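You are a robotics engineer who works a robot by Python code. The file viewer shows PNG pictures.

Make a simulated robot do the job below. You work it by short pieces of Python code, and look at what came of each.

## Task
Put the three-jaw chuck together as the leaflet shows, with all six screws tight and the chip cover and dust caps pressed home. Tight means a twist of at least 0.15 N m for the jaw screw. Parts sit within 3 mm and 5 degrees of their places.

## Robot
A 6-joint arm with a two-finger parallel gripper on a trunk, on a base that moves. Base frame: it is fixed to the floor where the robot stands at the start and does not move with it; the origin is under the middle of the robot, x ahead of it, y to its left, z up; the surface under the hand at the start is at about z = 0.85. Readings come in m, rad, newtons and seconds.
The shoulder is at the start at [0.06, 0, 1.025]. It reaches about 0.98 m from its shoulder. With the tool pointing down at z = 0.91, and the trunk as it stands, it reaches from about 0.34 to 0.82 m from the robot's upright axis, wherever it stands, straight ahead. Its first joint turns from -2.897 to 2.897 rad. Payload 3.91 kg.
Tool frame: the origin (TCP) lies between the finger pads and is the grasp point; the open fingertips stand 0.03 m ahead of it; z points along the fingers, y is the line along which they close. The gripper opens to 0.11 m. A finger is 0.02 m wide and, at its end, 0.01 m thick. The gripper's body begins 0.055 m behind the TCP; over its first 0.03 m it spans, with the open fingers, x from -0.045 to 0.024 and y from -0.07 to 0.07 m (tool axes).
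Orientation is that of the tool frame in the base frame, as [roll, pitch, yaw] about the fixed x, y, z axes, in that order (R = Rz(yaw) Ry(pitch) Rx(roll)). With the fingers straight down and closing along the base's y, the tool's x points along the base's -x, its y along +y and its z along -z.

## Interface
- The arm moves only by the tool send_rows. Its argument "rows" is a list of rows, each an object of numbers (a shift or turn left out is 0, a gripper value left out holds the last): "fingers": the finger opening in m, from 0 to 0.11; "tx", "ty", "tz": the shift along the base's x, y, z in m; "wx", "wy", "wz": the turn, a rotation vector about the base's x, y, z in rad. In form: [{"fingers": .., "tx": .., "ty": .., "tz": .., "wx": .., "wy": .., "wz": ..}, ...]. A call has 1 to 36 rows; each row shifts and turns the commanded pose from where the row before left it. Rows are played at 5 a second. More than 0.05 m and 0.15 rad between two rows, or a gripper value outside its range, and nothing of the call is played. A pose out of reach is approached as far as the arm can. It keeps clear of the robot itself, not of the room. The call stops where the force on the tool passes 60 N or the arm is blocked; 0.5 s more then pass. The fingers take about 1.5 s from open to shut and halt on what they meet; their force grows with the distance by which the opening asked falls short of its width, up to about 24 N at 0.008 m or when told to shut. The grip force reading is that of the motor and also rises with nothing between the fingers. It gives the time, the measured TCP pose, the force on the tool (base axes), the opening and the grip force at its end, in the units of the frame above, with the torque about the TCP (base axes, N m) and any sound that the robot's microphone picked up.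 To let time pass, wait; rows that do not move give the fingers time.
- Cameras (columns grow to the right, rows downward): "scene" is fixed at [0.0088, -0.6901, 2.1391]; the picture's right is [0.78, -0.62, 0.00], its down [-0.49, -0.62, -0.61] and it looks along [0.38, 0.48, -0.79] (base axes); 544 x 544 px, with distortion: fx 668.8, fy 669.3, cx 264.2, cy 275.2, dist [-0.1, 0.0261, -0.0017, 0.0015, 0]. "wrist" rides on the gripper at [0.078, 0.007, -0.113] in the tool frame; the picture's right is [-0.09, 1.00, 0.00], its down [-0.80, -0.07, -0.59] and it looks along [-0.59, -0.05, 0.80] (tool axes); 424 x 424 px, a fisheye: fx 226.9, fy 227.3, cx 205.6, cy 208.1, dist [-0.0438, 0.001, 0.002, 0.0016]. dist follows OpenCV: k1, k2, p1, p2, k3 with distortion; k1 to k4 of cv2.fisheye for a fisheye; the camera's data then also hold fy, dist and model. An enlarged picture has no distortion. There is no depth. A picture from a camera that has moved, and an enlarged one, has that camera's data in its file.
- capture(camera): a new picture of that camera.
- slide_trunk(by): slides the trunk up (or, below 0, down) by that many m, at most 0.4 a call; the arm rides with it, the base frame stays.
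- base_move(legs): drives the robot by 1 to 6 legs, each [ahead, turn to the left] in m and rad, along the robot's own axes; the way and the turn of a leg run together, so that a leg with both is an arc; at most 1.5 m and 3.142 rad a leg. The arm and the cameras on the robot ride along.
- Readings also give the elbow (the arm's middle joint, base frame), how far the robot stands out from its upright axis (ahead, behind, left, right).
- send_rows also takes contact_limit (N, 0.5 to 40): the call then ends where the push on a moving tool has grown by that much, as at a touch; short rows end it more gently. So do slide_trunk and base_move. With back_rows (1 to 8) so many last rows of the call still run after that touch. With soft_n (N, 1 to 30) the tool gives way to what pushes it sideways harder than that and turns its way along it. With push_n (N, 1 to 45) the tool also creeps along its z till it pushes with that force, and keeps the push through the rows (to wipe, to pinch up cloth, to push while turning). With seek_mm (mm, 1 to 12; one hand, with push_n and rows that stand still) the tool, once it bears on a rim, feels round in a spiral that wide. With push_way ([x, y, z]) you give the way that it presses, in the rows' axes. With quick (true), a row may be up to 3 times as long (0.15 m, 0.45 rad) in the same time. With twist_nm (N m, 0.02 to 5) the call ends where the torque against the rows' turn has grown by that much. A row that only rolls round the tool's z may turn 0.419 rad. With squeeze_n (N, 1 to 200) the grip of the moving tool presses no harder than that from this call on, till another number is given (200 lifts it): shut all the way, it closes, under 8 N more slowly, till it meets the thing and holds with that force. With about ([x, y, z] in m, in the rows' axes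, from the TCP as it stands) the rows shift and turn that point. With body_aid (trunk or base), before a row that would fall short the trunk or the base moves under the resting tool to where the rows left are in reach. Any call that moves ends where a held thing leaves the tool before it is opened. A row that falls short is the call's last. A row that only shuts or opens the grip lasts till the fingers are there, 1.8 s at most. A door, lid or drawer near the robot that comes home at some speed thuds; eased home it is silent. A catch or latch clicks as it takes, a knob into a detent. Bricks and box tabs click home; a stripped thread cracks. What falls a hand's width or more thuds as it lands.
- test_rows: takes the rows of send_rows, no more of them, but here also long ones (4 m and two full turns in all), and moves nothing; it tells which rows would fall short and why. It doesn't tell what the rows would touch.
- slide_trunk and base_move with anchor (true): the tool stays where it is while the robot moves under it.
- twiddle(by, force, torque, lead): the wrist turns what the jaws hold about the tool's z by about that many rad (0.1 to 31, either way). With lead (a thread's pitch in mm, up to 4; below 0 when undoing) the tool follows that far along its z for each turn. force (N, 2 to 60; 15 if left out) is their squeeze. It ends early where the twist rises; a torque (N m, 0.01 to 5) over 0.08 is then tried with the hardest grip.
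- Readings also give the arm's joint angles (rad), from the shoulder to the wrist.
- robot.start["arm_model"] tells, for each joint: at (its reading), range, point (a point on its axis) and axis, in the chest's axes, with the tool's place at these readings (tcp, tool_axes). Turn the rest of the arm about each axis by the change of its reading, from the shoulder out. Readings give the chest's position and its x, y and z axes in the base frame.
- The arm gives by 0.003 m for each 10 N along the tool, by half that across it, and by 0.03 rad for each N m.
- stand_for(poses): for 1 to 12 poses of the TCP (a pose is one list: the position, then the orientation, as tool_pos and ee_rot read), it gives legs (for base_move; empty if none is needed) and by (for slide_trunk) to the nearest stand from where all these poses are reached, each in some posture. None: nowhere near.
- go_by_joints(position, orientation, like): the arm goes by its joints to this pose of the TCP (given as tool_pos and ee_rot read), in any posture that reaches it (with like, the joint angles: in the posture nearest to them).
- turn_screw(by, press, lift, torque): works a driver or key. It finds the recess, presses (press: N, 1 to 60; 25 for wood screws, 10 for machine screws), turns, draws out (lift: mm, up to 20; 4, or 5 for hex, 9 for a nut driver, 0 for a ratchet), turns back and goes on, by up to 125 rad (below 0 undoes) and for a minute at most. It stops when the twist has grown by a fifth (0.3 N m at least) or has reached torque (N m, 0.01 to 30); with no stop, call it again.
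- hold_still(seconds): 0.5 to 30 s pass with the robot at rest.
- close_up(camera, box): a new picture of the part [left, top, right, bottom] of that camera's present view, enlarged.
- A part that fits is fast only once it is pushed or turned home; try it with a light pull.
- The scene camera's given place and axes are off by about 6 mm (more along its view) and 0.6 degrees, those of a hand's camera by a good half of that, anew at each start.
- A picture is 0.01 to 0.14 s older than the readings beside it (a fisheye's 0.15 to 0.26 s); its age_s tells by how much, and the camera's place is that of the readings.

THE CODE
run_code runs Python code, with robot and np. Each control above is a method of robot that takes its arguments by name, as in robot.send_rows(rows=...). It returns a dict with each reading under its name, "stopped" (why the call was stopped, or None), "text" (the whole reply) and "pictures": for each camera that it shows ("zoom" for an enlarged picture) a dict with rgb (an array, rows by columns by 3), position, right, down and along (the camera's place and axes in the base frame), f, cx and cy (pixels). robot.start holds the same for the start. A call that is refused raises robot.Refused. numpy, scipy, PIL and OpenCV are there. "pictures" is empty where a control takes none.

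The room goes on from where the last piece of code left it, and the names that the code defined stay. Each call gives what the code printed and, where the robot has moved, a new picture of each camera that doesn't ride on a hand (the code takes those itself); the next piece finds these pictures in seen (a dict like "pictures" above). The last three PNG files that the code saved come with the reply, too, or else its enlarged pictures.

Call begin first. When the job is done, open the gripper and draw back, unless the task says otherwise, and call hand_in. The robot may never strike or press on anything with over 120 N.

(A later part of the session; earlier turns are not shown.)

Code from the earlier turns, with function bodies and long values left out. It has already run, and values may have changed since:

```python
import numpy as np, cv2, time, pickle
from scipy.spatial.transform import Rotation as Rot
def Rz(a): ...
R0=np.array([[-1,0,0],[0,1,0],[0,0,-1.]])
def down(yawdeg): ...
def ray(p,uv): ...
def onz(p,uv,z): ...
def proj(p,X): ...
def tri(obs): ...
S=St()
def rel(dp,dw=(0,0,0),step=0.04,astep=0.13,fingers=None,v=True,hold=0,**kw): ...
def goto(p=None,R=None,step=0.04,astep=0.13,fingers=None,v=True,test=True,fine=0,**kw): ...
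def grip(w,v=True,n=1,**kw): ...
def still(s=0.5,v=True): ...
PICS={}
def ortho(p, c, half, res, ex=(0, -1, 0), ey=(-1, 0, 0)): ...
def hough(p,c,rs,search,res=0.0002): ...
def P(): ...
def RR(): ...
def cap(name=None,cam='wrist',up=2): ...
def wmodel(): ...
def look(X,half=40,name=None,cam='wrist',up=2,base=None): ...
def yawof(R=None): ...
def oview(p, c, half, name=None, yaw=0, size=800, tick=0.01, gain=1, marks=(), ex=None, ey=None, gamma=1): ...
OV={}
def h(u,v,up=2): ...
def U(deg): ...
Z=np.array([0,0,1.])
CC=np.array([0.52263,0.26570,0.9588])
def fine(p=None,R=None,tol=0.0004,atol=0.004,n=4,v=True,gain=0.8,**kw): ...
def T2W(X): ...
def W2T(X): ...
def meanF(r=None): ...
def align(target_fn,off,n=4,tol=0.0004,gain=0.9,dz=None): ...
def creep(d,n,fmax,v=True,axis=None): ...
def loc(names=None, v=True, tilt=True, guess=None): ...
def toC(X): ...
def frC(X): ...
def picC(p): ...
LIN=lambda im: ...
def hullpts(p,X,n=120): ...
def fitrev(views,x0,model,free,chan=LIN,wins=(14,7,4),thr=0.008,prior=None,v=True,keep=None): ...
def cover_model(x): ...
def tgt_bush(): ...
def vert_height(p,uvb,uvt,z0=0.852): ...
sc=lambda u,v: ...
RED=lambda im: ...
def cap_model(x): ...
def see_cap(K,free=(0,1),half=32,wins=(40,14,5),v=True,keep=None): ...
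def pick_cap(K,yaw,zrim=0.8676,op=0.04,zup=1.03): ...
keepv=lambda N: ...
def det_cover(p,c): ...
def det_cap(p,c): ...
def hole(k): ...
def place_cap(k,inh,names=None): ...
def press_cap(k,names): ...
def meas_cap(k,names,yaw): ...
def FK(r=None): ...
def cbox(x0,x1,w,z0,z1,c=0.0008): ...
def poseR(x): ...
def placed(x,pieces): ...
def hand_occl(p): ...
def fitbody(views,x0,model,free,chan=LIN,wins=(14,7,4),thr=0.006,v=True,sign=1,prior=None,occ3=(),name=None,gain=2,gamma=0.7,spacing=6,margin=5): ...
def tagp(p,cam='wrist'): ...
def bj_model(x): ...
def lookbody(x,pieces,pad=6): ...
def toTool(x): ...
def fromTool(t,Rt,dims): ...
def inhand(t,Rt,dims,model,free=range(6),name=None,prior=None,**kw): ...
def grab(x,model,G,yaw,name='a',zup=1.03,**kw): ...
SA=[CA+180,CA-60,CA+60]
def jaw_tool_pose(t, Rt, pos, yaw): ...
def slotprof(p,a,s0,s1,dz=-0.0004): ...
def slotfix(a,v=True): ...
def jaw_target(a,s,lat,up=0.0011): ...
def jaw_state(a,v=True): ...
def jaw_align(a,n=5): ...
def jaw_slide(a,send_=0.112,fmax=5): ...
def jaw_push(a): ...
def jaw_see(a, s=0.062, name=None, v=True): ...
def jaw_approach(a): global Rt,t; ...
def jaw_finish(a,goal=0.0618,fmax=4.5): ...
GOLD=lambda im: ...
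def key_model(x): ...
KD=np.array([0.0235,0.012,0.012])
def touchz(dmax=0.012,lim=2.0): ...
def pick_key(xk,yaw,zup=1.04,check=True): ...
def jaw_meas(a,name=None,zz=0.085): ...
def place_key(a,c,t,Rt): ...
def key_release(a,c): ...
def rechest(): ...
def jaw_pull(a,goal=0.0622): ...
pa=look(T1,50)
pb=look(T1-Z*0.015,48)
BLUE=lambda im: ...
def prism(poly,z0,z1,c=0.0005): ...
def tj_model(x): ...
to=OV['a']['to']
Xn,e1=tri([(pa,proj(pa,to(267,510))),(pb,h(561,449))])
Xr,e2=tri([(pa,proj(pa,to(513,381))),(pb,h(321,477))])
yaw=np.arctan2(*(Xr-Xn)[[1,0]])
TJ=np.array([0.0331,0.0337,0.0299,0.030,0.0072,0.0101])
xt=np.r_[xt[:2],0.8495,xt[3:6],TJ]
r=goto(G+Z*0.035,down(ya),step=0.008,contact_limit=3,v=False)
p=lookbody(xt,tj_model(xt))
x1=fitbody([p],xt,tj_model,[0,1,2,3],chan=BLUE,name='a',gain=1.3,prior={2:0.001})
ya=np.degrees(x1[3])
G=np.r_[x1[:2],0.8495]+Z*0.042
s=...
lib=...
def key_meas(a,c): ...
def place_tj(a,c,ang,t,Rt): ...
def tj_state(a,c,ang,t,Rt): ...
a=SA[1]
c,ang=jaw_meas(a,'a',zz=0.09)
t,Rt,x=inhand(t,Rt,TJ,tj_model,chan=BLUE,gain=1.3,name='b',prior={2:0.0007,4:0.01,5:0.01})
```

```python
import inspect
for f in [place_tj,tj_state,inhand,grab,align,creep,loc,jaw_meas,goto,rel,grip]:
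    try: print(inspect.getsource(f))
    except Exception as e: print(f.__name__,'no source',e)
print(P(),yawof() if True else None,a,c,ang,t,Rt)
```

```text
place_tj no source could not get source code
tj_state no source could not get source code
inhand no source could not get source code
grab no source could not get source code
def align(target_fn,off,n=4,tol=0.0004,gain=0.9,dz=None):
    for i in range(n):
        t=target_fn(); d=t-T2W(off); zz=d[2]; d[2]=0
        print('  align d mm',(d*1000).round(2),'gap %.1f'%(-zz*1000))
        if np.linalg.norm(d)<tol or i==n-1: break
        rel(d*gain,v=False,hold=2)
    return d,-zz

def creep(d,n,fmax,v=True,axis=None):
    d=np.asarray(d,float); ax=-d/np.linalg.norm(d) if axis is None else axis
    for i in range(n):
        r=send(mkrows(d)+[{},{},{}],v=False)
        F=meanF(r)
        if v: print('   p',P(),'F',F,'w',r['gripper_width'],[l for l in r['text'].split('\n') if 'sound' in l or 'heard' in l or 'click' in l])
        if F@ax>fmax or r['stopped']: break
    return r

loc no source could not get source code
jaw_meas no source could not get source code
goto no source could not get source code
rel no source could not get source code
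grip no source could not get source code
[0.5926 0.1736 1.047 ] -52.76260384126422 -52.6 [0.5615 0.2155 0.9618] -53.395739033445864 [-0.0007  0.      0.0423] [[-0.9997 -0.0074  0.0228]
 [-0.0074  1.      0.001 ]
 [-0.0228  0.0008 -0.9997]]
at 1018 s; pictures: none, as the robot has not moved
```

```python
import glob
import re
allsrc='\n'.join(open(f).read() for f in sorted(glob.glob('lib*.py')))
def src(n):
    m=list(re.finditer(r'^def %s\(.*?(?=^\S)'%n,allsrc+'\nX',flags=re.S|re.M))
    print(m[-1].group(0) if m else 'none '+n)
for n in ['send','mkrows','goto','go','fine','rel','grip','still','touchz','loc','toC','frC','picC','look','oview','hough','upd','brief','meanF','cap','cu']: src(n)
```

```text
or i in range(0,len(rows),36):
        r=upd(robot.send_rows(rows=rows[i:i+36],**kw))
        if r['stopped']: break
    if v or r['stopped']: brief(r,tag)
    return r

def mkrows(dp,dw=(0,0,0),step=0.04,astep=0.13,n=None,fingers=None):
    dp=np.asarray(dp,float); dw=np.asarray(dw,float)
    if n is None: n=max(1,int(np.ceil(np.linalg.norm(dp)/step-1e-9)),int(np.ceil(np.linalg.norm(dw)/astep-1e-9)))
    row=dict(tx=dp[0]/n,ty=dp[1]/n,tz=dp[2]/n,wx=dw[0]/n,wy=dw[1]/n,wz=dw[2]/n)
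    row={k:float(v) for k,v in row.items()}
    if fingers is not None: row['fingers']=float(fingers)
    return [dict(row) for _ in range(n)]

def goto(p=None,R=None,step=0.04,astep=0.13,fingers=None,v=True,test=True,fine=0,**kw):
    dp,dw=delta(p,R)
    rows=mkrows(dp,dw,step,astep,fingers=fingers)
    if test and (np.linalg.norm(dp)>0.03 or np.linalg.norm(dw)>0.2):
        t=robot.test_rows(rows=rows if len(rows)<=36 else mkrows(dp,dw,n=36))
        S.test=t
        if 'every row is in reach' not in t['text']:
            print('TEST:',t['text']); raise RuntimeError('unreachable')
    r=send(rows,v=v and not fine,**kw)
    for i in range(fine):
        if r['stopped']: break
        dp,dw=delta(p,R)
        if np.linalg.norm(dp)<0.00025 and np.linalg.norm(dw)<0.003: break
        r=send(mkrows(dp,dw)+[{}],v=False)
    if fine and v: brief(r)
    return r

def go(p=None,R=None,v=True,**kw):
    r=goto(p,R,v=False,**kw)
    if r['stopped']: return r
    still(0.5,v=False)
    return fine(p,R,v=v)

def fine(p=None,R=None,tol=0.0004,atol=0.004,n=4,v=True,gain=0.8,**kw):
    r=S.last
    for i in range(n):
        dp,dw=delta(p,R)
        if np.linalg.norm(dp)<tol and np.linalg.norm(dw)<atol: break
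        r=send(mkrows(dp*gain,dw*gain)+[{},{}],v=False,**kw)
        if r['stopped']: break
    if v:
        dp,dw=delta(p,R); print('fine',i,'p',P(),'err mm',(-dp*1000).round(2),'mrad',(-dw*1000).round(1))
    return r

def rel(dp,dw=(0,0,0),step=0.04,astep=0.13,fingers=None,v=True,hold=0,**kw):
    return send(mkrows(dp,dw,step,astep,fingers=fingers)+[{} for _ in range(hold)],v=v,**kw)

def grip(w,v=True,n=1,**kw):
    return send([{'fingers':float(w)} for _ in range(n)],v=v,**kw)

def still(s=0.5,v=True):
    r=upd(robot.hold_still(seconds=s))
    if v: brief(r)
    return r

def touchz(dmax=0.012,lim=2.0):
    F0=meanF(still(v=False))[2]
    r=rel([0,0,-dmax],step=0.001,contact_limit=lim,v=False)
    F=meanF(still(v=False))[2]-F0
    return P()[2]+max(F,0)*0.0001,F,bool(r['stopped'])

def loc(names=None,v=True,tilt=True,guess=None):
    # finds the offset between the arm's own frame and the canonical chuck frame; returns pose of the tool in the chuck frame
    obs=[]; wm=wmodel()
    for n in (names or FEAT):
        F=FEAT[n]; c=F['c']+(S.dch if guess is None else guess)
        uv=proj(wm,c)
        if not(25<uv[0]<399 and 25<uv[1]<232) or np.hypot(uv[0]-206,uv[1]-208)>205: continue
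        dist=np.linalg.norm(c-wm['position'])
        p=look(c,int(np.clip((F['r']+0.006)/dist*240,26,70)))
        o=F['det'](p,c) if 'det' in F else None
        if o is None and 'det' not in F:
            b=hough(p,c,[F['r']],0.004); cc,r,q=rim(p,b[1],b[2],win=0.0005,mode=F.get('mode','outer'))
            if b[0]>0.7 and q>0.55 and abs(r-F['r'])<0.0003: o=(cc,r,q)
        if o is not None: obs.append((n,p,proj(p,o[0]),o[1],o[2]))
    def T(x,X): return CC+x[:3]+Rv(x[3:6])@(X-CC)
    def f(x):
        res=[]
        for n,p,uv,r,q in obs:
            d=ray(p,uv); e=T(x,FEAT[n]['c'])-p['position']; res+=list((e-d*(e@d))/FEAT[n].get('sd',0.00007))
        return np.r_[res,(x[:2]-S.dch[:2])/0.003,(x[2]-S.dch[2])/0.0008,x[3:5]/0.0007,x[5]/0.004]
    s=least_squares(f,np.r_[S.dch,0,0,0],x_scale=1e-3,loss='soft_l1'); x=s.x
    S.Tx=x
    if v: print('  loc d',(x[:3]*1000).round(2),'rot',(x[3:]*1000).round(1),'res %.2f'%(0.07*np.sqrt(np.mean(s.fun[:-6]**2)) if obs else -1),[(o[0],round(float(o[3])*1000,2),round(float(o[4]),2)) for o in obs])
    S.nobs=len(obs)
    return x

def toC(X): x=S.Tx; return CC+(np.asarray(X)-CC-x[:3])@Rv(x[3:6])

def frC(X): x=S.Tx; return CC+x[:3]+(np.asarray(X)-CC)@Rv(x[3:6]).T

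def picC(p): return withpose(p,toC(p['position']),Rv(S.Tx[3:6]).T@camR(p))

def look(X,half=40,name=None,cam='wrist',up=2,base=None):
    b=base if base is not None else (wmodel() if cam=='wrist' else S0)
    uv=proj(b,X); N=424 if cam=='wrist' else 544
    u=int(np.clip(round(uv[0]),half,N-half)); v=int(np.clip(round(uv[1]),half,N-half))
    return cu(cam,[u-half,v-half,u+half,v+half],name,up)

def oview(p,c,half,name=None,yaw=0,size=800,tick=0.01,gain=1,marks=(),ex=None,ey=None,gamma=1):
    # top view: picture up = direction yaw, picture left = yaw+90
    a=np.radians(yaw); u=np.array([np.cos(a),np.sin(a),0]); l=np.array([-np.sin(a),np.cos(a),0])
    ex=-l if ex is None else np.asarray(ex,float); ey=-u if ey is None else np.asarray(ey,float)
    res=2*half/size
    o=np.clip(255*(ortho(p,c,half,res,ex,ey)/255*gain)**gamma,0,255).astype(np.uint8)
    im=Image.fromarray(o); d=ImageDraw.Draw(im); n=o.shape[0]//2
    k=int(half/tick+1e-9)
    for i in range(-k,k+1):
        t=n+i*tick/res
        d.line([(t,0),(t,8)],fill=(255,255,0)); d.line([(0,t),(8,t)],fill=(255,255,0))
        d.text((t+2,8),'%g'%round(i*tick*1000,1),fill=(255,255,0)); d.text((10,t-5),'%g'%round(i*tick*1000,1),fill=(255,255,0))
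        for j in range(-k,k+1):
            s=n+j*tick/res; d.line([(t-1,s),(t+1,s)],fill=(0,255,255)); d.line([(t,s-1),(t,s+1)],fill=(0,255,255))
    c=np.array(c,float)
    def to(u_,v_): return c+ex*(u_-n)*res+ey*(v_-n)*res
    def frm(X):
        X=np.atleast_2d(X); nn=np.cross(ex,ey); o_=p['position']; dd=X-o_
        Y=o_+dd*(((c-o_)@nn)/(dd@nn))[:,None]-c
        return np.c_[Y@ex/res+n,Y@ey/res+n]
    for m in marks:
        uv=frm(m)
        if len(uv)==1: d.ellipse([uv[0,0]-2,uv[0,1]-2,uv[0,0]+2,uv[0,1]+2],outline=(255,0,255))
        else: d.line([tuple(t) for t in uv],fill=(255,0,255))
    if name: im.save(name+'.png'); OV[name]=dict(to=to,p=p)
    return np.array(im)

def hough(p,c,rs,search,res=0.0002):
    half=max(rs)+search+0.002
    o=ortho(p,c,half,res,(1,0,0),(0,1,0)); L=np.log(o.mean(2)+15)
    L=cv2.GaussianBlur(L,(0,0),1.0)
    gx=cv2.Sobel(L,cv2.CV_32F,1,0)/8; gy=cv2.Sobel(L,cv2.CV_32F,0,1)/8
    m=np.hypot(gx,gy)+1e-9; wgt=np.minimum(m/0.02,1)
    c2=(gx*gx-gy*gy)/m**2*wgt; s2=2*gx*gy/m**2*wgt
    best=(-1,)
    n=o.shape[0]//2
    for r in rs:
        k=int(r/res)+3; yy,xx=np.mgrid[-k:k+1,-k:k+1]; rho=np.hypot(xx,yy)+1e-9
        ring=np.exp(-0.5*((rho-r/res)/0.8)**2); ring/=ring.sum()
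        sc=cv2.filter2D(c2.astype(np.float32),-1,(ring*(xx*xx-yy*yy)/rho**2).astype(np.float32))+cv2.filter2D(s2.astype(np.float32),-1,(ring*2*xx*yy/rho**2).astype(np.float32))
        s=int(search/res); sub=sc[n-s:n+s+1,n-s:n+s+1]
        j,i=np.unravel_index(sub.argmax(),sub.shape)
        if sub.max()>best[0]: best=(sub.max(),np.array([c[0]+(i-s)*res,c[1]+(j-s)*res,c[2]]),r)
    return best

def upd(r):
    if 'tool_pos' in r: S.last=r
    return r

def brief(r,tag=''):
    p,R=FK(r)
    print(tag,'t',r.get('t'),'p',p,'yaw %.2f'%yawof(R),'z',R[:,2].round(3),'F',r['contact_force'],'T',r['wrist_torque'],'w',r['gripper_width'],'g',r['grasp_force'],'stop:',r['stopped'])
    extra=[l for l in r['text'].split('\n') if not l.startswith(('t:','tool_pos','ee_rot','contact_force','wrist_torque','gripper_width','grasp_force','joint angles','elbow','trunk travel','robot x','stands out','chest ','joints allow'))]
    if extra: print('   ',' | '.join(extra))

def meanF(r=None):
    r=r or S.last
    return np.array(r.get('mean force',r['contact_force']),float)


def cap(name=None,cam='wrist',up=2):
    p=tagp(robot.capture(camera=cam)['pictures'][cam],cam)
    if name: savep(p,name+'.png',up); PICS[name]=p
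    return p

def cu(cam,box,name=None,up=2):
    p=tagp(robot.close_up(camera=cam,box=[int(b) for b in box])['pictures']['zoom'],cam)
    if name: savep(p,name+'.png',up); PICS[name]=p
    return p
at 1018 s; pictures: none, as the robot has not moved
```

```python
Rt=R0@Rz(np.radians(-0.45))
t=np.array([-0.0004,0,0.042])
cap('w')
print(c,ang)
ct=c+U(a)*0.0004
k,ye=place_tj(a,ct,ang,t,Rt)
look(T2W([0,0,0.03]),80,'b')
```

```text
[0.5615 0.2155 0.9618] -53.395739033445864
  loc d [0.26 0.56 0.26] rot [-0.   0.   1.3] res 0.00 [('c0', 10.5, 1.0), ('c2', 10.5, 1.0)]
  loc d [ 0.94  0.54 -0.54] rot [0.  0.  1.4] res 0.01 [('c0', 10.5, 1.0), ('c2', 10.5, 1.0)]
  align d mm [1.28 1.2  0.  ] gap 8.9
  loc d [-0.15  0.63  0.  ] rot [-0.  0.  1.] res 0.00 [('c0', 10.5, 1.0), ('c2', 10.5, 1.0)]
  align d mm [-0.05  0.1   0.  ] gap 7.8
meets key at 1.0093 seats at 1.0038 yaw err 0.23475965210752747 tilt [-0.1123  0.0372]
   p [0.5606 0.217  1.011 ] F [ 0.23  0.06 -1.6 ] w 0.0299 []
   p [0.5613 0.2172 1.0096] F [ 0.1   0.22 -1.54] w 0.0299 []
   p [0.561  0.216  1.0072] F [ 0.08  0.   -1.22] w 0.0299 []
   p [0.5614 0.2161 1.0072] F [-0.11  0.3  -1.41] w 0.0299 []
   p [0.5617 0.2173 1.0063] F [ 0.04  0.2  -1.63] w 0.0299 []
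   p [0.5611 0.2174 1.0039] F [ 0.94 -1.29 -1.1 ] w 0.0299 []
   p [0.5612 0.2172 1.0036] F [ 0.14 -0.07 -0.4 ] w 0.0299 []
   p [0.5609 0.2169 1.0041] F [-0.24  0.14  2.57] w 0.0299 []
  loc d [-0.27  0.51  0.39] rot [-0.   0.   1.1] res 0.00 [('c0', 10.5, 1.0), ('c2', 10.5, 1.0)]
top jaw rel base: s -0.79 lat 0.25 z -0.05 yaw 0.15
at 1028 s; pictures: scene, w.png, b.png
```

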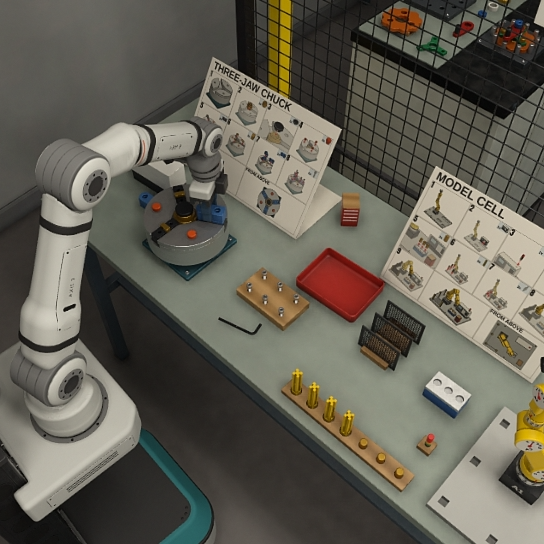

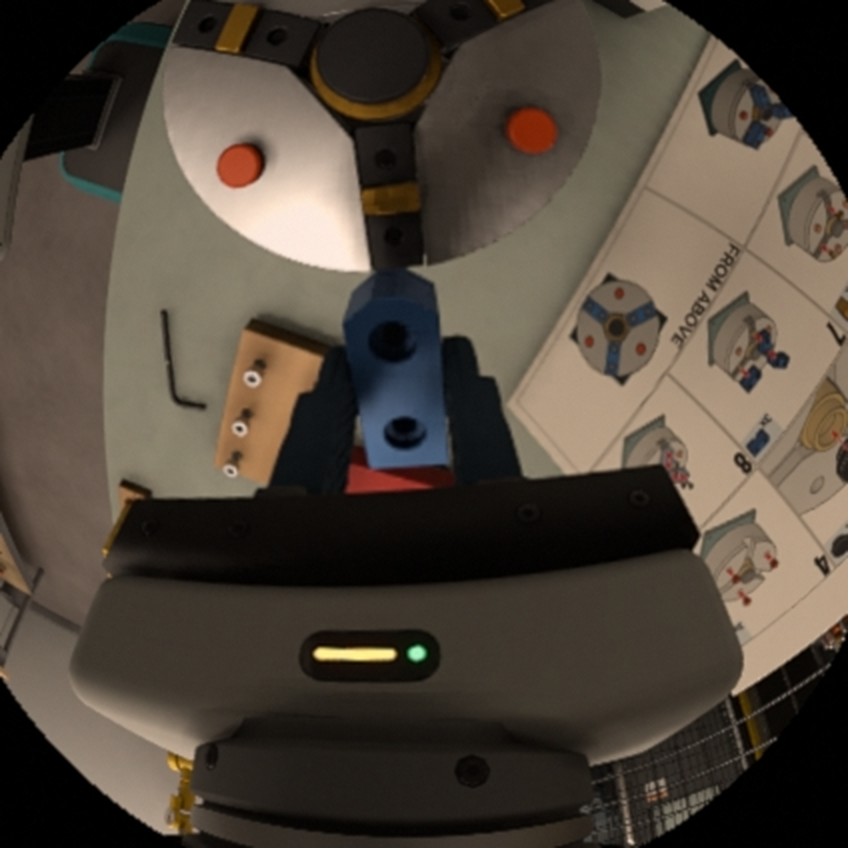

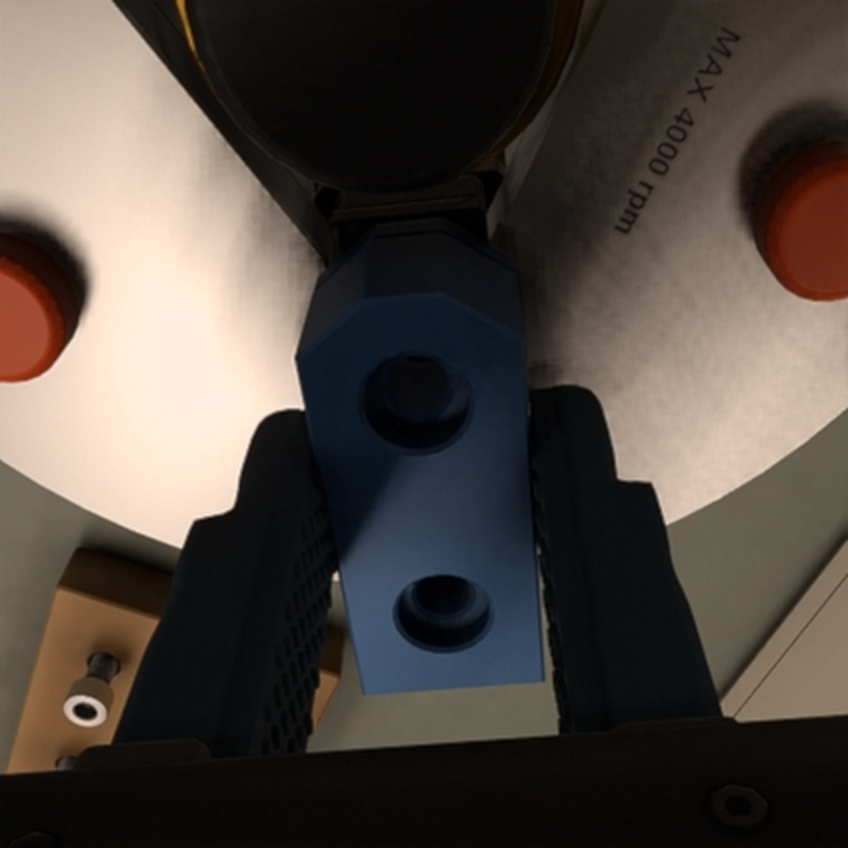

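```python
rel([0,0,0.0012],v=False,hold=2); print(meanF())
k,ye=tj_state(a,c,ang,t,Rt)
grip(0.044)
rel([0,0,0.03],step=0.01,v=False)
def campos(): return wmodel()['position']
print(campos()-P())
# camera straight above the holes, with tool tilted back so that the holes are in view
def holeview(a,s,hh=0.13,name=None,lat=0):
    R=down(a); off=R@RR().T@(campos()-P())
    X=CC+U(a)*s+U(a+90)*lat+Z*0.033
    goto(X+Z*hh-off,R,v=False); still(v=False); loc()
    p=look(X,45); return picC(p)
v1=holeview(a,0.045,0.165); oview(v1,c+Z*0.03,0.04,'a',yaw=a+180,gain=2.5,gamma=0.6,tick=0.005)
print(P())
cap('w')
```

```text
[-0.18 -0.21  1.02]
  loc d [-0.13  0.49  0.28] rot [-0.   0.   1.3] res 0.00 [('c0', 10.5, 1.0), ('c2', 10.5, 1.0)]
top jaw rel base: s -0.38 lat 0.30 z -0.05 yaw 0.14
 t 1029.9 p [0.5616 0.217  1.004 ] yaw -52.74 z [ 0.004 -0.001 -1.   ] F [-1.1, 0.0, -0.1] T [0.0, 0.02, 0.01] w 0.044 g 0.0 stop: None
    mean force: [-0.18, -0.03, 0.26]
[-0.04    0.0718  0.1124]
  loc d [0.87 0.3  0.21] rot [-0.  -0.   0.5] res 0.00 [('c0', 10.5, 1.0), ('c2', 10.5, 1.0)]
[0.5892 0.1592 1.0451]
at 1034 s; pictures: scene, a.png, w.png
```

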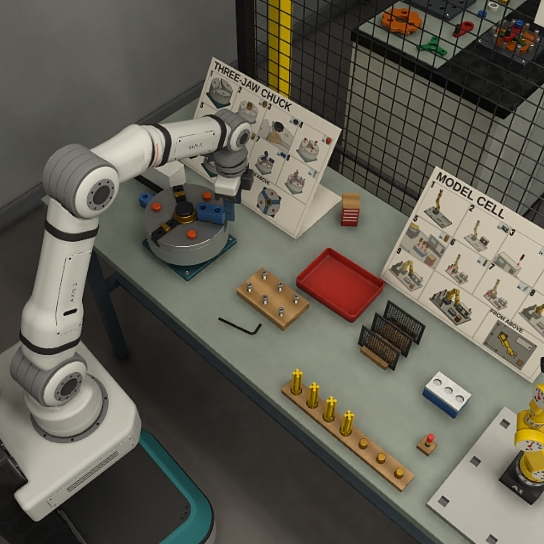

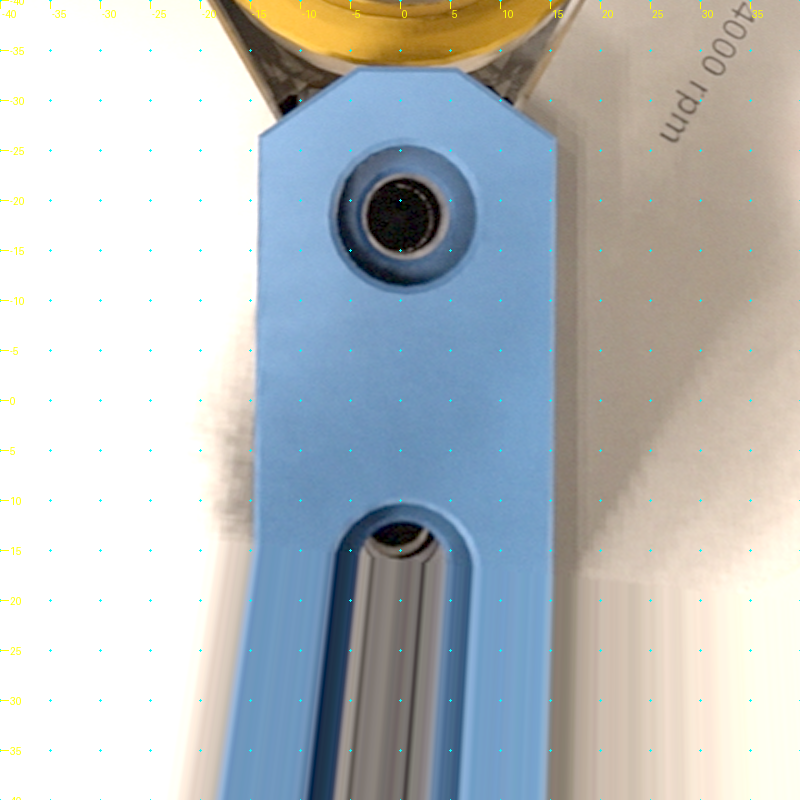

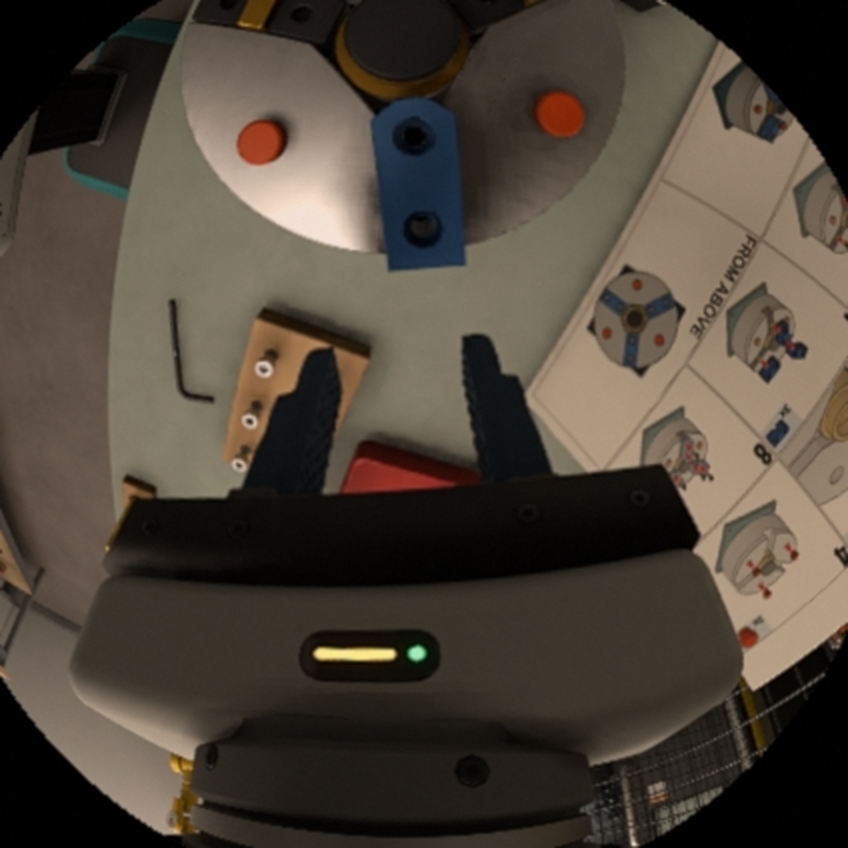

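```python
src('fitbody')
goto(np.r_[P()[:2],1.07],down(a),v=False)
goto([0.535,0.37,1.07],down(-80),v=False); still()
p=cap('w')
q=look([0.52,0.44,0.879],70)
oview(q,[0.52,0.44,0.879],0.08,'a',yaw=0,gain=1.5,gamma=0.7)
```

```text
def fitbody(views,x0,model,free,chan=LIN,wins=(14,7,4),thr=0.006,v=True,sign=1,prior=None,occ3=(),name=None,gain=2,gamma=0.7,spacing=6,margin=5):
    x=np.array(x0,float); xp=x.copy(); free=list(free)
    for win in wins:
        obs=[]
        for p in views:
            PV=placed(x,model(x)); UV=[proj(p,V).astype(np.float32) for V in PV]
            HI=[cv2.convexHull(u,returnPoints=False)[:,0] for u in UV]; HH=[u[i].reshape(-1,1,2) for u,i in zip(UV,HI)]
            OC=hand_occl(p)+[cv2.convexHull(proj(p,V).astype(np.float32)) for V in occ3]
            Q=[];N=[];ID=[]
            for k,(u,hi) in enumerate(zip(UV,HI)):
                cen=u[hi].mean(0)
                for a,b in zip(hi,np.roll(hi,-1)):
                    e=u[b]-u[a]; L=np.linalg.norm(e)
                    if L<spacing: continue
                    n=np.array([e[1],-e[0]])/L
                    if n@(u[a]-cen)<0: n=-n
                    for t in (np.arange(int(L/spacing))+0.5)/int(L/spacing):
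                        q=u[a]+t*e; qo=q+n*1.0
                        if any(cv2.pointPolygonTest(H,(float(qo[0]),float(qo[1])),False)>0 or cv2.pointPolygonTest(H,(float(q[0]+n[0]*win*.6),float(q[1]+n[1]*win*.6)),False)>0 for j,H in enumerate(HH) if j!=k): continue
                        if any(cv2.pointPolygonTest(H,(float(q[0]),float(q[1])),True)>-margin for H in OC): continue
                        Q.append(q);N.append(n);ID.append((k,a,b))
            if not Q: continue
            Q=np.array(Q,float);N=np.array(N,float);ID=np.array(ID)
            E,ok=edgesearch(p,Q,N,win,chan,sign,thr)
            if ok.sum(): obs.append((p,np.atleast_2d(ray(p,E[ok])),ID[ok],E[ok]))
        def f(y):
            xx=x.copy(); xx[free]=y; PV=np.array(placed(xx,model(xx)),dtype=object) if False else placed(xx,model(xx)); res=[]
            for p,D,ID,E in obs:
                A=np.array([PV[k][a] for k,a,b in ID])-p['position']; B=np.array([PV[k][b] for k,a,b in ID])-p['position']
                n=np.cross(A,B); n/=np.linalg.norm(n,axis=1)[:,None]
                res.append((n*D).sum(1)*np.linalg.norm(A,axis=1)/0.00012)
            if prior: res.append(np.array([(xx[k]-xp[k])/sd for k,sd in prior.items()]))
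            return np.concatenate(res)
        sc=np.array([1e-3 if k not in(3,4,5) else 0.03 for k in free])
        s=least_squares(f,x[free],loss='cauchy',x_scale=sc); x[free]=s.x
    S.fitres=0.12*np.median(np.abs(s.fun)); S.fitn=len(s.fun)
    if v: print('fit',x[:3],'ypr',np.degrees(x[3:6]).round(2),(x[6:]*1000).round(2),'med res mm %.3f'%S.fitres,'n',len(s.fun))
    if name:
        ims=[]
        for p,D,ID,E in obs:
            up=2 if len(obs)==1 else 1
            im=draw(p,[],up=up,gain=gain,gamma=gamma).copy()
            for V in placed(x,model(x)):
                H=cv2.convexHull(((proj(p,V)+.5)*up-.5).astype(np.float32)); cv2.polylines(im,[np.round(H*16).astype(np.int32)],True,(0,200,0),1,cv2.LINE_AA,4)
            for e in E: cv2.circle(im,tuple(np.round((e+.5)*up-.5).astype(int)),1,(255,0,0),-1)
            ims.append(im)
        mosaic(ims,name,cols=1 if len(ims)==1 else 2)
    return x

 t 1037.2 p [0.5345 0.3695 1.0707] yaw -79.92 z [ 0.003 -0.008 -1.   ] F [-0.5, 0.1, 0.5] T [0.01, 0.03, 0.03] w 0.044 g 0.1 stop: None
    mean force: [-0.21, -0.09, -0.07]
at 1037 s; pictures: scene, w.png, a.png
```

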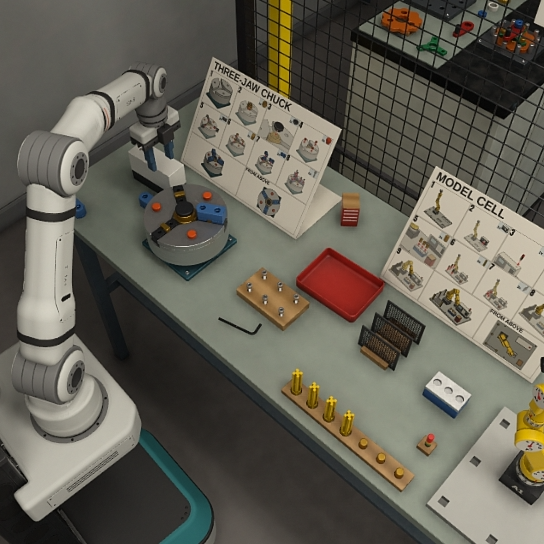

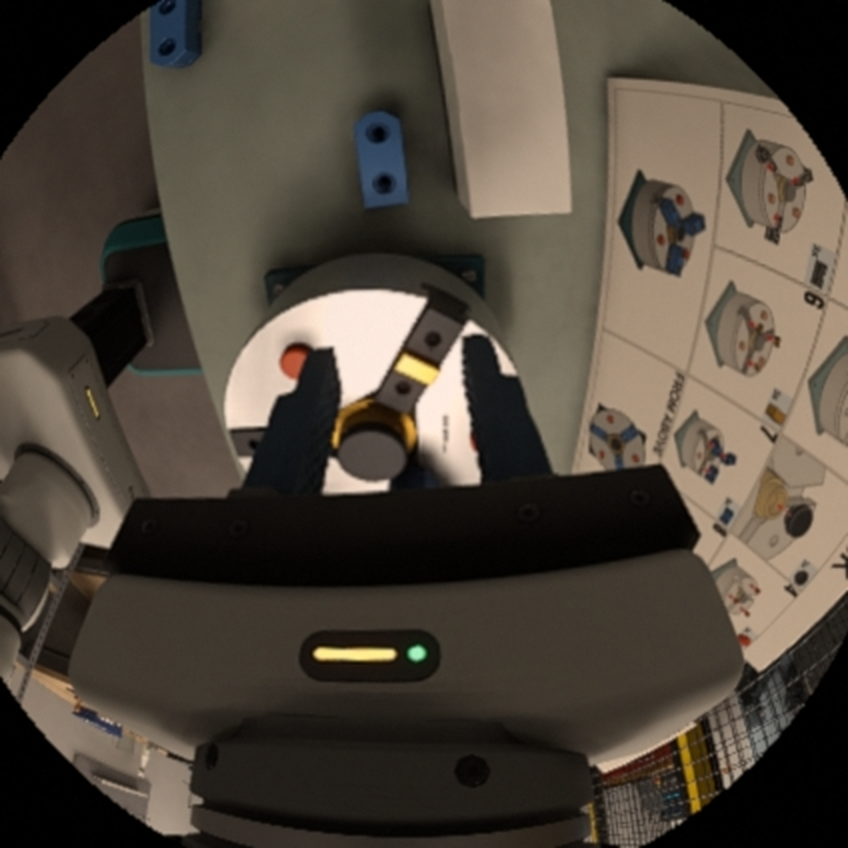

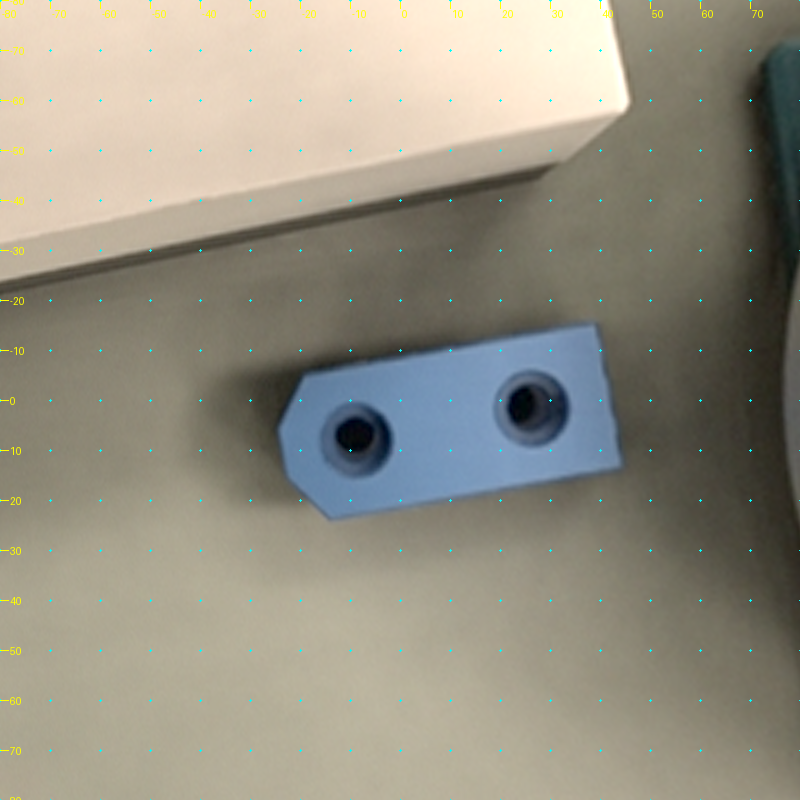

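```python
src('hand_occl')
x2=np.r_[0.5152,0.4314,0.849,np.radians(-79.2),0,0,TJ]
p=lookbody(x2,tj_model(x2)); x2=fitbody([p],x2,tj_model,[0,1,3],chan=BLUE,name='a',gain=1.3)
# finger outline in tool frame
pw=PICS['w']
for uv in [(245,488),(275,415),(300,378),(305,352),(333,350),(552,472),(517,378),(497,372),(490,340),(463,338)]:
    d=ray(pw,np.array(uv)/2); o=W2T(pw['position']); dd=RR().T@d
    X=o+dd*(0.01-o[0])/dd[0]; print(uv,(X*1000).round(1))
# box corners
for uv in [(470,217),(571,210)]:
    print(onz(pw,np.array(uv)/2,0.946))
```

```text
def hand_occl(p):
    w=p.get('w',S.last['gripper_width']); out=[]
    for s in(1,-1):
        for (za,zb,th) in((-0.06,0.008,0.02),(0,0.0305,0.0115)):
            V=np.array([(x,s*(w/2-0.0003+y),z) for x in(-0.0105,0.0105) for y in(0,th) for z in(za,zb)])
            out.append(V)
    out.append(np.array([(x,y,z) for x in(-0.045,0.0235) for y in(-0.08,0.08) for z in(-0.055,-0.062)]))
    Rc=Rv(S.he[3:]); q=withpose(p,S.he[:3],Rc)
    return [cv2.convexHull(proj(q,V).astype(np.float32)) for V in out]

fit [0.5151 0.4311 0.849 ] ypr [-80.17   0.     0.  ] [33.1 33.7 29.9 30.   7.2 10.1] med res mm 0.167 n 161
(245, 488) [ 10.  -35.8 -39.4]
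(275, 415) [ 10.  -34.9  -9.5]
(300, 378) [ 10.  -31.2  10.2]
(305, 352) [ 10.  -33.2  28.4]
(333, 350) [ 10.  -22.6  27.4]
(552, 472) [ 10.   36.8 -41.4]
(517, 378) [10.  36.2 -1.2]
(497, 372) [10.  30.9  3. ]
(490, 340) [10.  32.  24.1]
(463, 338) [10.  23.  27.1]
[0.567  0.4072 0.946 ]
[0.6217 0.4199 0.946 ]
at 1037 s; pictures: a.png
```

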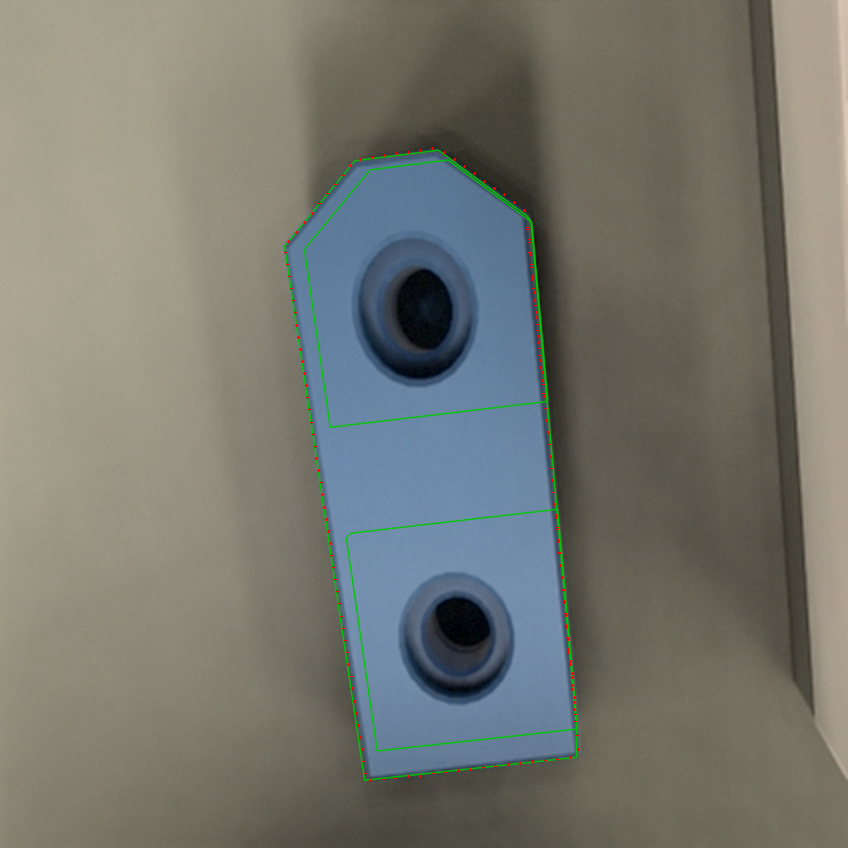

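```python
def pick_tj(x,gz=0.042,w=0.042):
    ya=np.degrees(x[3]); R=down(ya); G=np.r_[x[:2],0.849+gz]
    grip(w,v=False)
    goto(np.r_[G[:2],1.03],R,v=False)
    r=goto(G+Z*0.035,R,step=0.005,contact_limit=3,v=False); assert not r['stopped']
    still(v=False); fine(G+Z*0.035,R,n=2)
    p=lookbody(x,tj_model(x)); x1=fitbody([p],x,tj_model,[0,1,2,3],prior={2:0.001},chan=BLUE,gain=1.3,name='a',wins=(25,12,6,4))
    assert np.linalg.norm(x1[:2]-x[:2])<0.005 and S.fitres<0.2
    ya=np.degrees(x1[3]); G=np.r_[x1[:2],0.849+gz]
    t,Rt=grab(x1,tj_model,G,ya,zup=1.05,chan=BLUE,gain=1.3)
    t2,Rt2,_=inhand(t,Rt,TJ,tj_model,chan=BLUE,gain=1.3,name='b',free=[0,1,2,3])
    return t,Rt,t2,Rt2
t,Rt,t2,Rt2=pick_tj(x2,gz=0.0465)
```

```text
fine 1 p [0.5143 0.4322 0.9293] err mm [-0.82  1.18 -1.18] mrad [-9.7  0.4 -3.5]
fit [0.5138 0.4315 0.8493] ypr [-79.76   0.     0.  ] [33.1 33.7 29.9 30.   7.2 10.1] med res mm 0.056 n 185
fine 1 p [0.5143 0.4311 0.8947] err mm [ 0.5  -0.44 -0.77] mrad [ 2.   1.3 -1.9]
fit [0.5143 0.4312 0.849 ] ypr [-79.89   0.     0.  ] [33.1 33.7 29.9 30.   7.2 10.1] med res mm 0.089 n 158
 t 1051.0 p [0.5146 0.4313 0.895 ] yaw -79.35 z [-0.001  0.003 -1.   ] F [-1.0, 0.3, -0.2] T [0.01, 0.01, 0.0] w 0.0302 g 23.9 stop: None
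    mean force: [-0.08, -0.11, -0.21]
fit [0.5146 0.4316 0.8494] ypr [-79.93   0.     0.  ] [33.1 33.7 29.9 30.   7.2 10.1] med res mm 0.065 n 96
  at grip mm [ 0.18  0.06 45.59] rel ypr [-0.58 -0.16  0.01]
 t 1054.8 p [0.5142 0.4318 1.0493] yaw -79.82 z [-0.002  0.002 -1.   ] F [0.1, -0.7, -1.3] T [-0.01, 0.03, -0.01] w 0.0302 g 23.9 stop: None
    mean force: [-0.21, 0.02, -1.45]
fit [0.5142 0.4318 1.003 ] ypr [-80.13  -0.03  -0.11] [33.1 33.7 29.9 30.   7.2 10.1] med res mm 0.055 n 99
  in hand mm [-0.16  0.16 46.32] rel ypr [-0.31 -0.16  0.  ]
at 1055 s; pictures: scene, a.png, b.png
```

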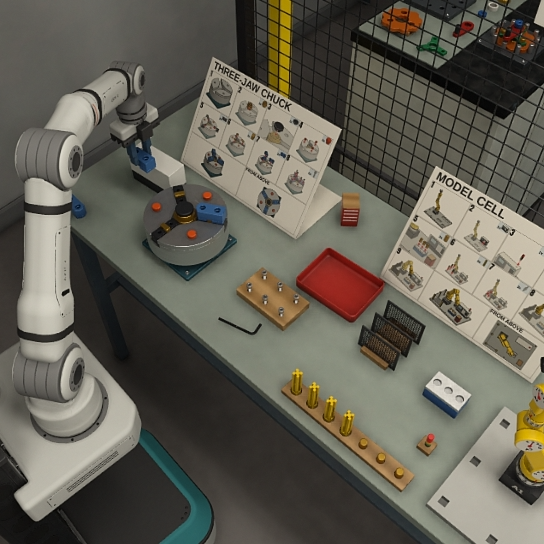

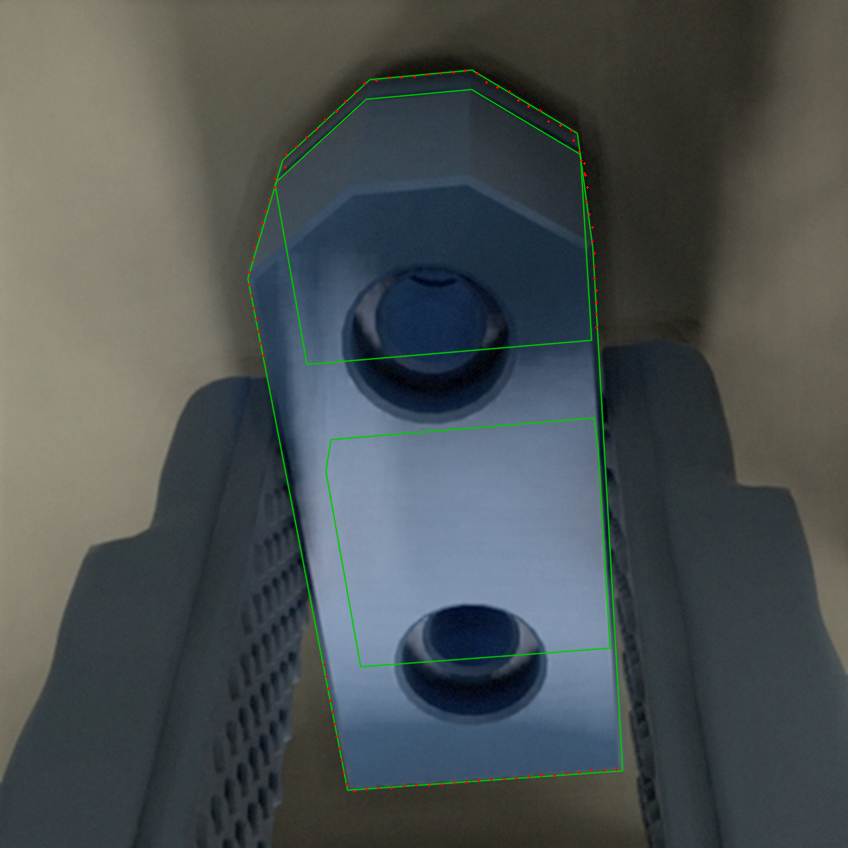

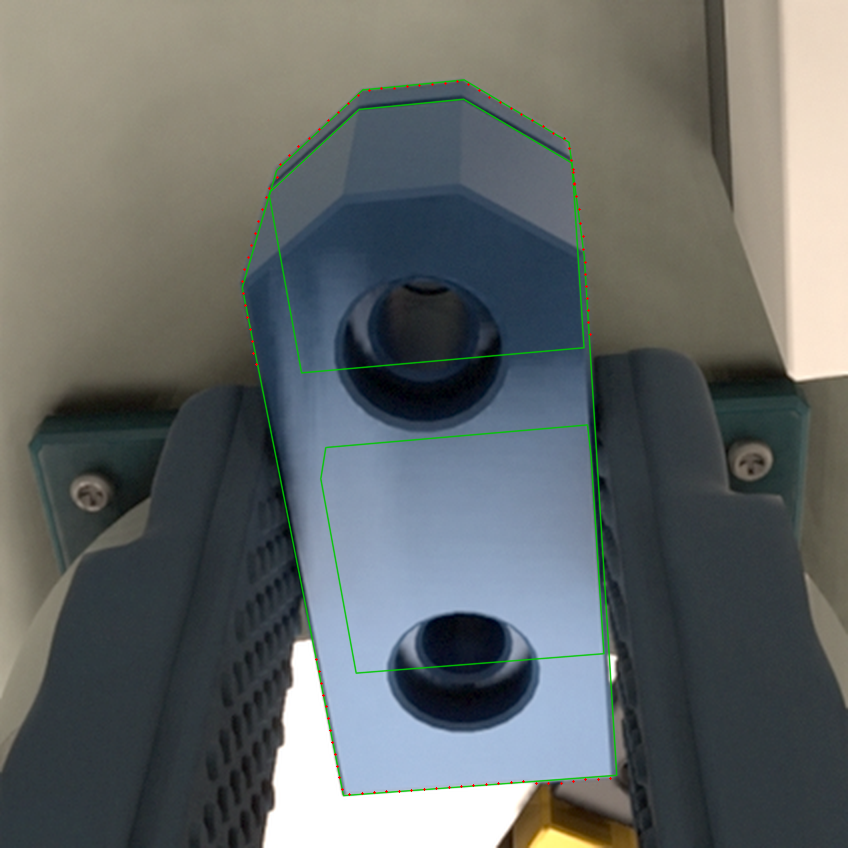

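```python
a=SA[2]
goto([0.55,0.38,1.065],down(-10),v=False)
c,ang=jaw_meas(a,'a',zz=0.095); print(c,ang,(c-CC)@U(a),(c-CC)@U(a+90))
key_meas(a,c)
t3,Rt3,_=inhand(t2,Rt2,TJ,tj_model,chan=BLUE,gain=1.3,name='b',free=[0,1,2,3])
```

```text
loc d [-0.75 -0.31  2.75] rot [ 0.  -0.   0.7] res 0.01 [('c0', 10.5, 1.0), ('c1', 10.5, 1.0)]
  jaw holes (s,lat,r,score) [[44.22, 1.28, 4.7, 0.88], [79.49, 0.98, 3.8, 0.82]]
[0.5454 0.3232 0.9618] 66.91147438939082 0.061854983117175445 0.001130915604092867
  key edges s -6.9 6.05
fit [0.5662 0.3715 1.0084] ypr [67.21 -0.28  0.06] [33.1 33.7 29.9 30.   7.2 10.1] med res mm 0.055 n 100
  in hand mm [ 0.09  0.17 46.15] rel ypr [-0.19 -0.16  0.  ]
at 1061 s; pictures: scene, a.png, b.png
```

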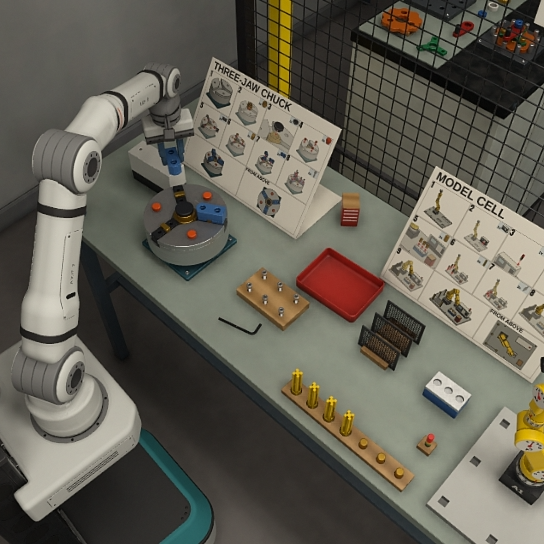

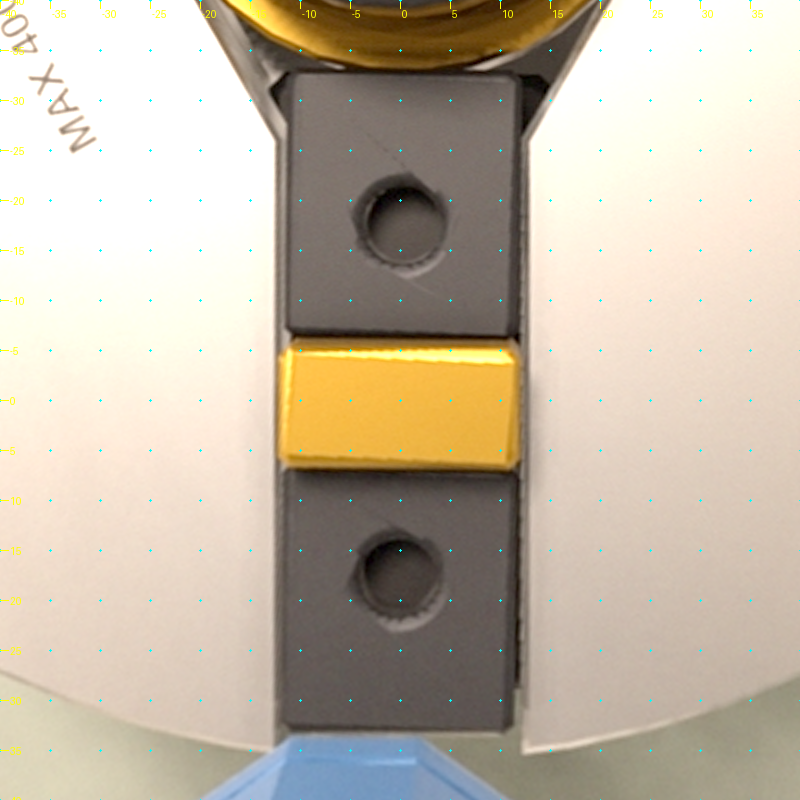

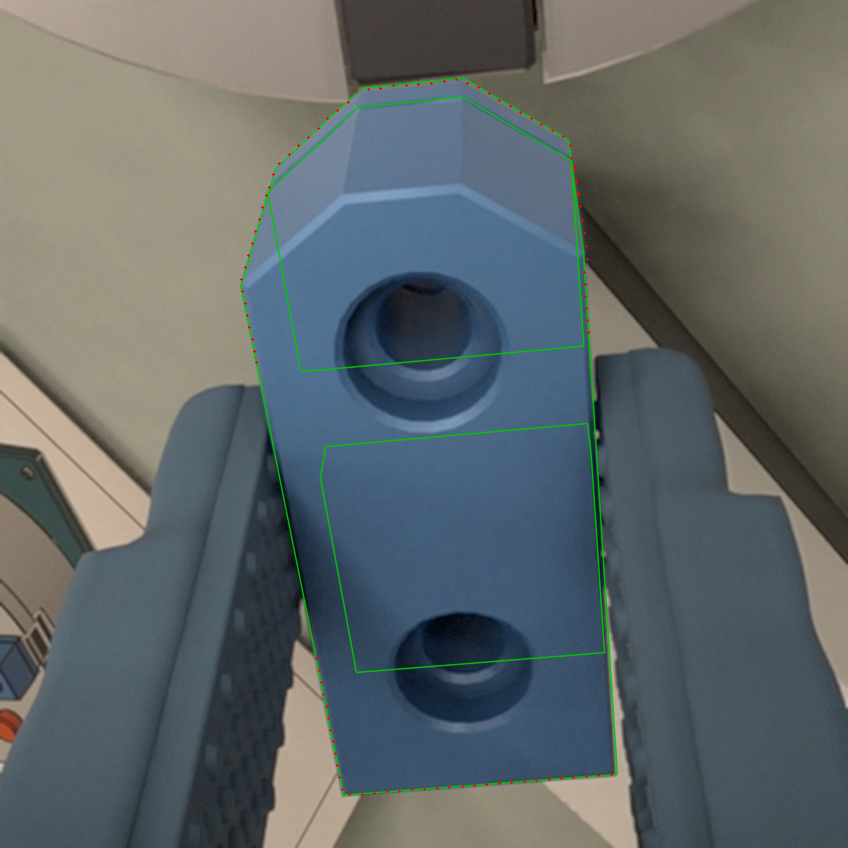

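```python
t=np.array([0.0,0.00015,0.0461]); Rt=R0@Rz(np.radians(-0.25)); ang=66.75
c=c+U(a)*0.0001
CJ={1:(np.array([0.5615,0.2155,0.9618]),-53.4),2:(c.copy(),ang)}
k,ye=place_tj(a,c,ang,t,Rt)
look(T2W([0,0,0.03]),80,'b')
```

```text
loc d [-0.7  -0.03 -0.1 ] rot [-0.  -0.   1.6] res 0.00 [('c0', 10.5, 1.0), ('c1', 10.5, 1.0)]
  loc d [-0.81  0.95  0.46] rot [ 0.  -0.   1.6] res 0.01 [('c0', 10.5, 1.0), ('c1', 10.5, 1.0)]
  align d mm [-0.91 -0.56  0.  ] gap 8.0
  loc d [-0.51  0.72  0.23] rot [ 0.  -0.   0.8] res 0.00 [('c0', 10.5, 1.0), ('c1', 10.5, 1.0)]
  align d mm [-0.2   0.04  0.  ] gap 8.1
meets key at 1.0136 seats at 1.0081 yaw err -0.1925114225492166 tilt [-0.1233  0.0375]
   p [0.5453 0.3235 1.015 ] F [-0.09  0.   -1.26] w 0.0302 []
   p [0.5454 0.3236 1.0132] F [ 0.15  0.67 -1.28] w 0.0302 []
   p [0.5439 0.3238 1.0126] F [-0.33 -0.37 -1.29] w 0.0302 []
   p [0.5443 0.324  1.0115] F [ 0.18  0.51 -1.5 ] w 0.0302 []
   p [0.5448 0.3239 1.0104] F [-0.04 -0.16 -1.49] w 0.0302 []
   p [0.545  0.3233 1.0086] F [ 0.36 -0.27 -1.39] w 0.0302 []
   p [0.5445 0.3241 1.0083] F [ 0.17 -0.06 -1.32] w 0.0302 []
   p [0.544  0.3235 1.0076] F [0.09 0.48 0.38] w 0.0302 []
   p [0.5438 0.3242 1.0079] F [-0.17  0.76  2.89] w 0.0302 []
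  loc d [-0.61  0.4   0.37] rot [-0.  -0.   2.6] res 0.01 [('c0', 10.5, 1.0), ('c1', 10.5, 1.0)]
top jaw rel base: s -0.08 lat 1.08 z -0.39 yaw -0.23
at 1072 s; pictures: scene, b.png
```

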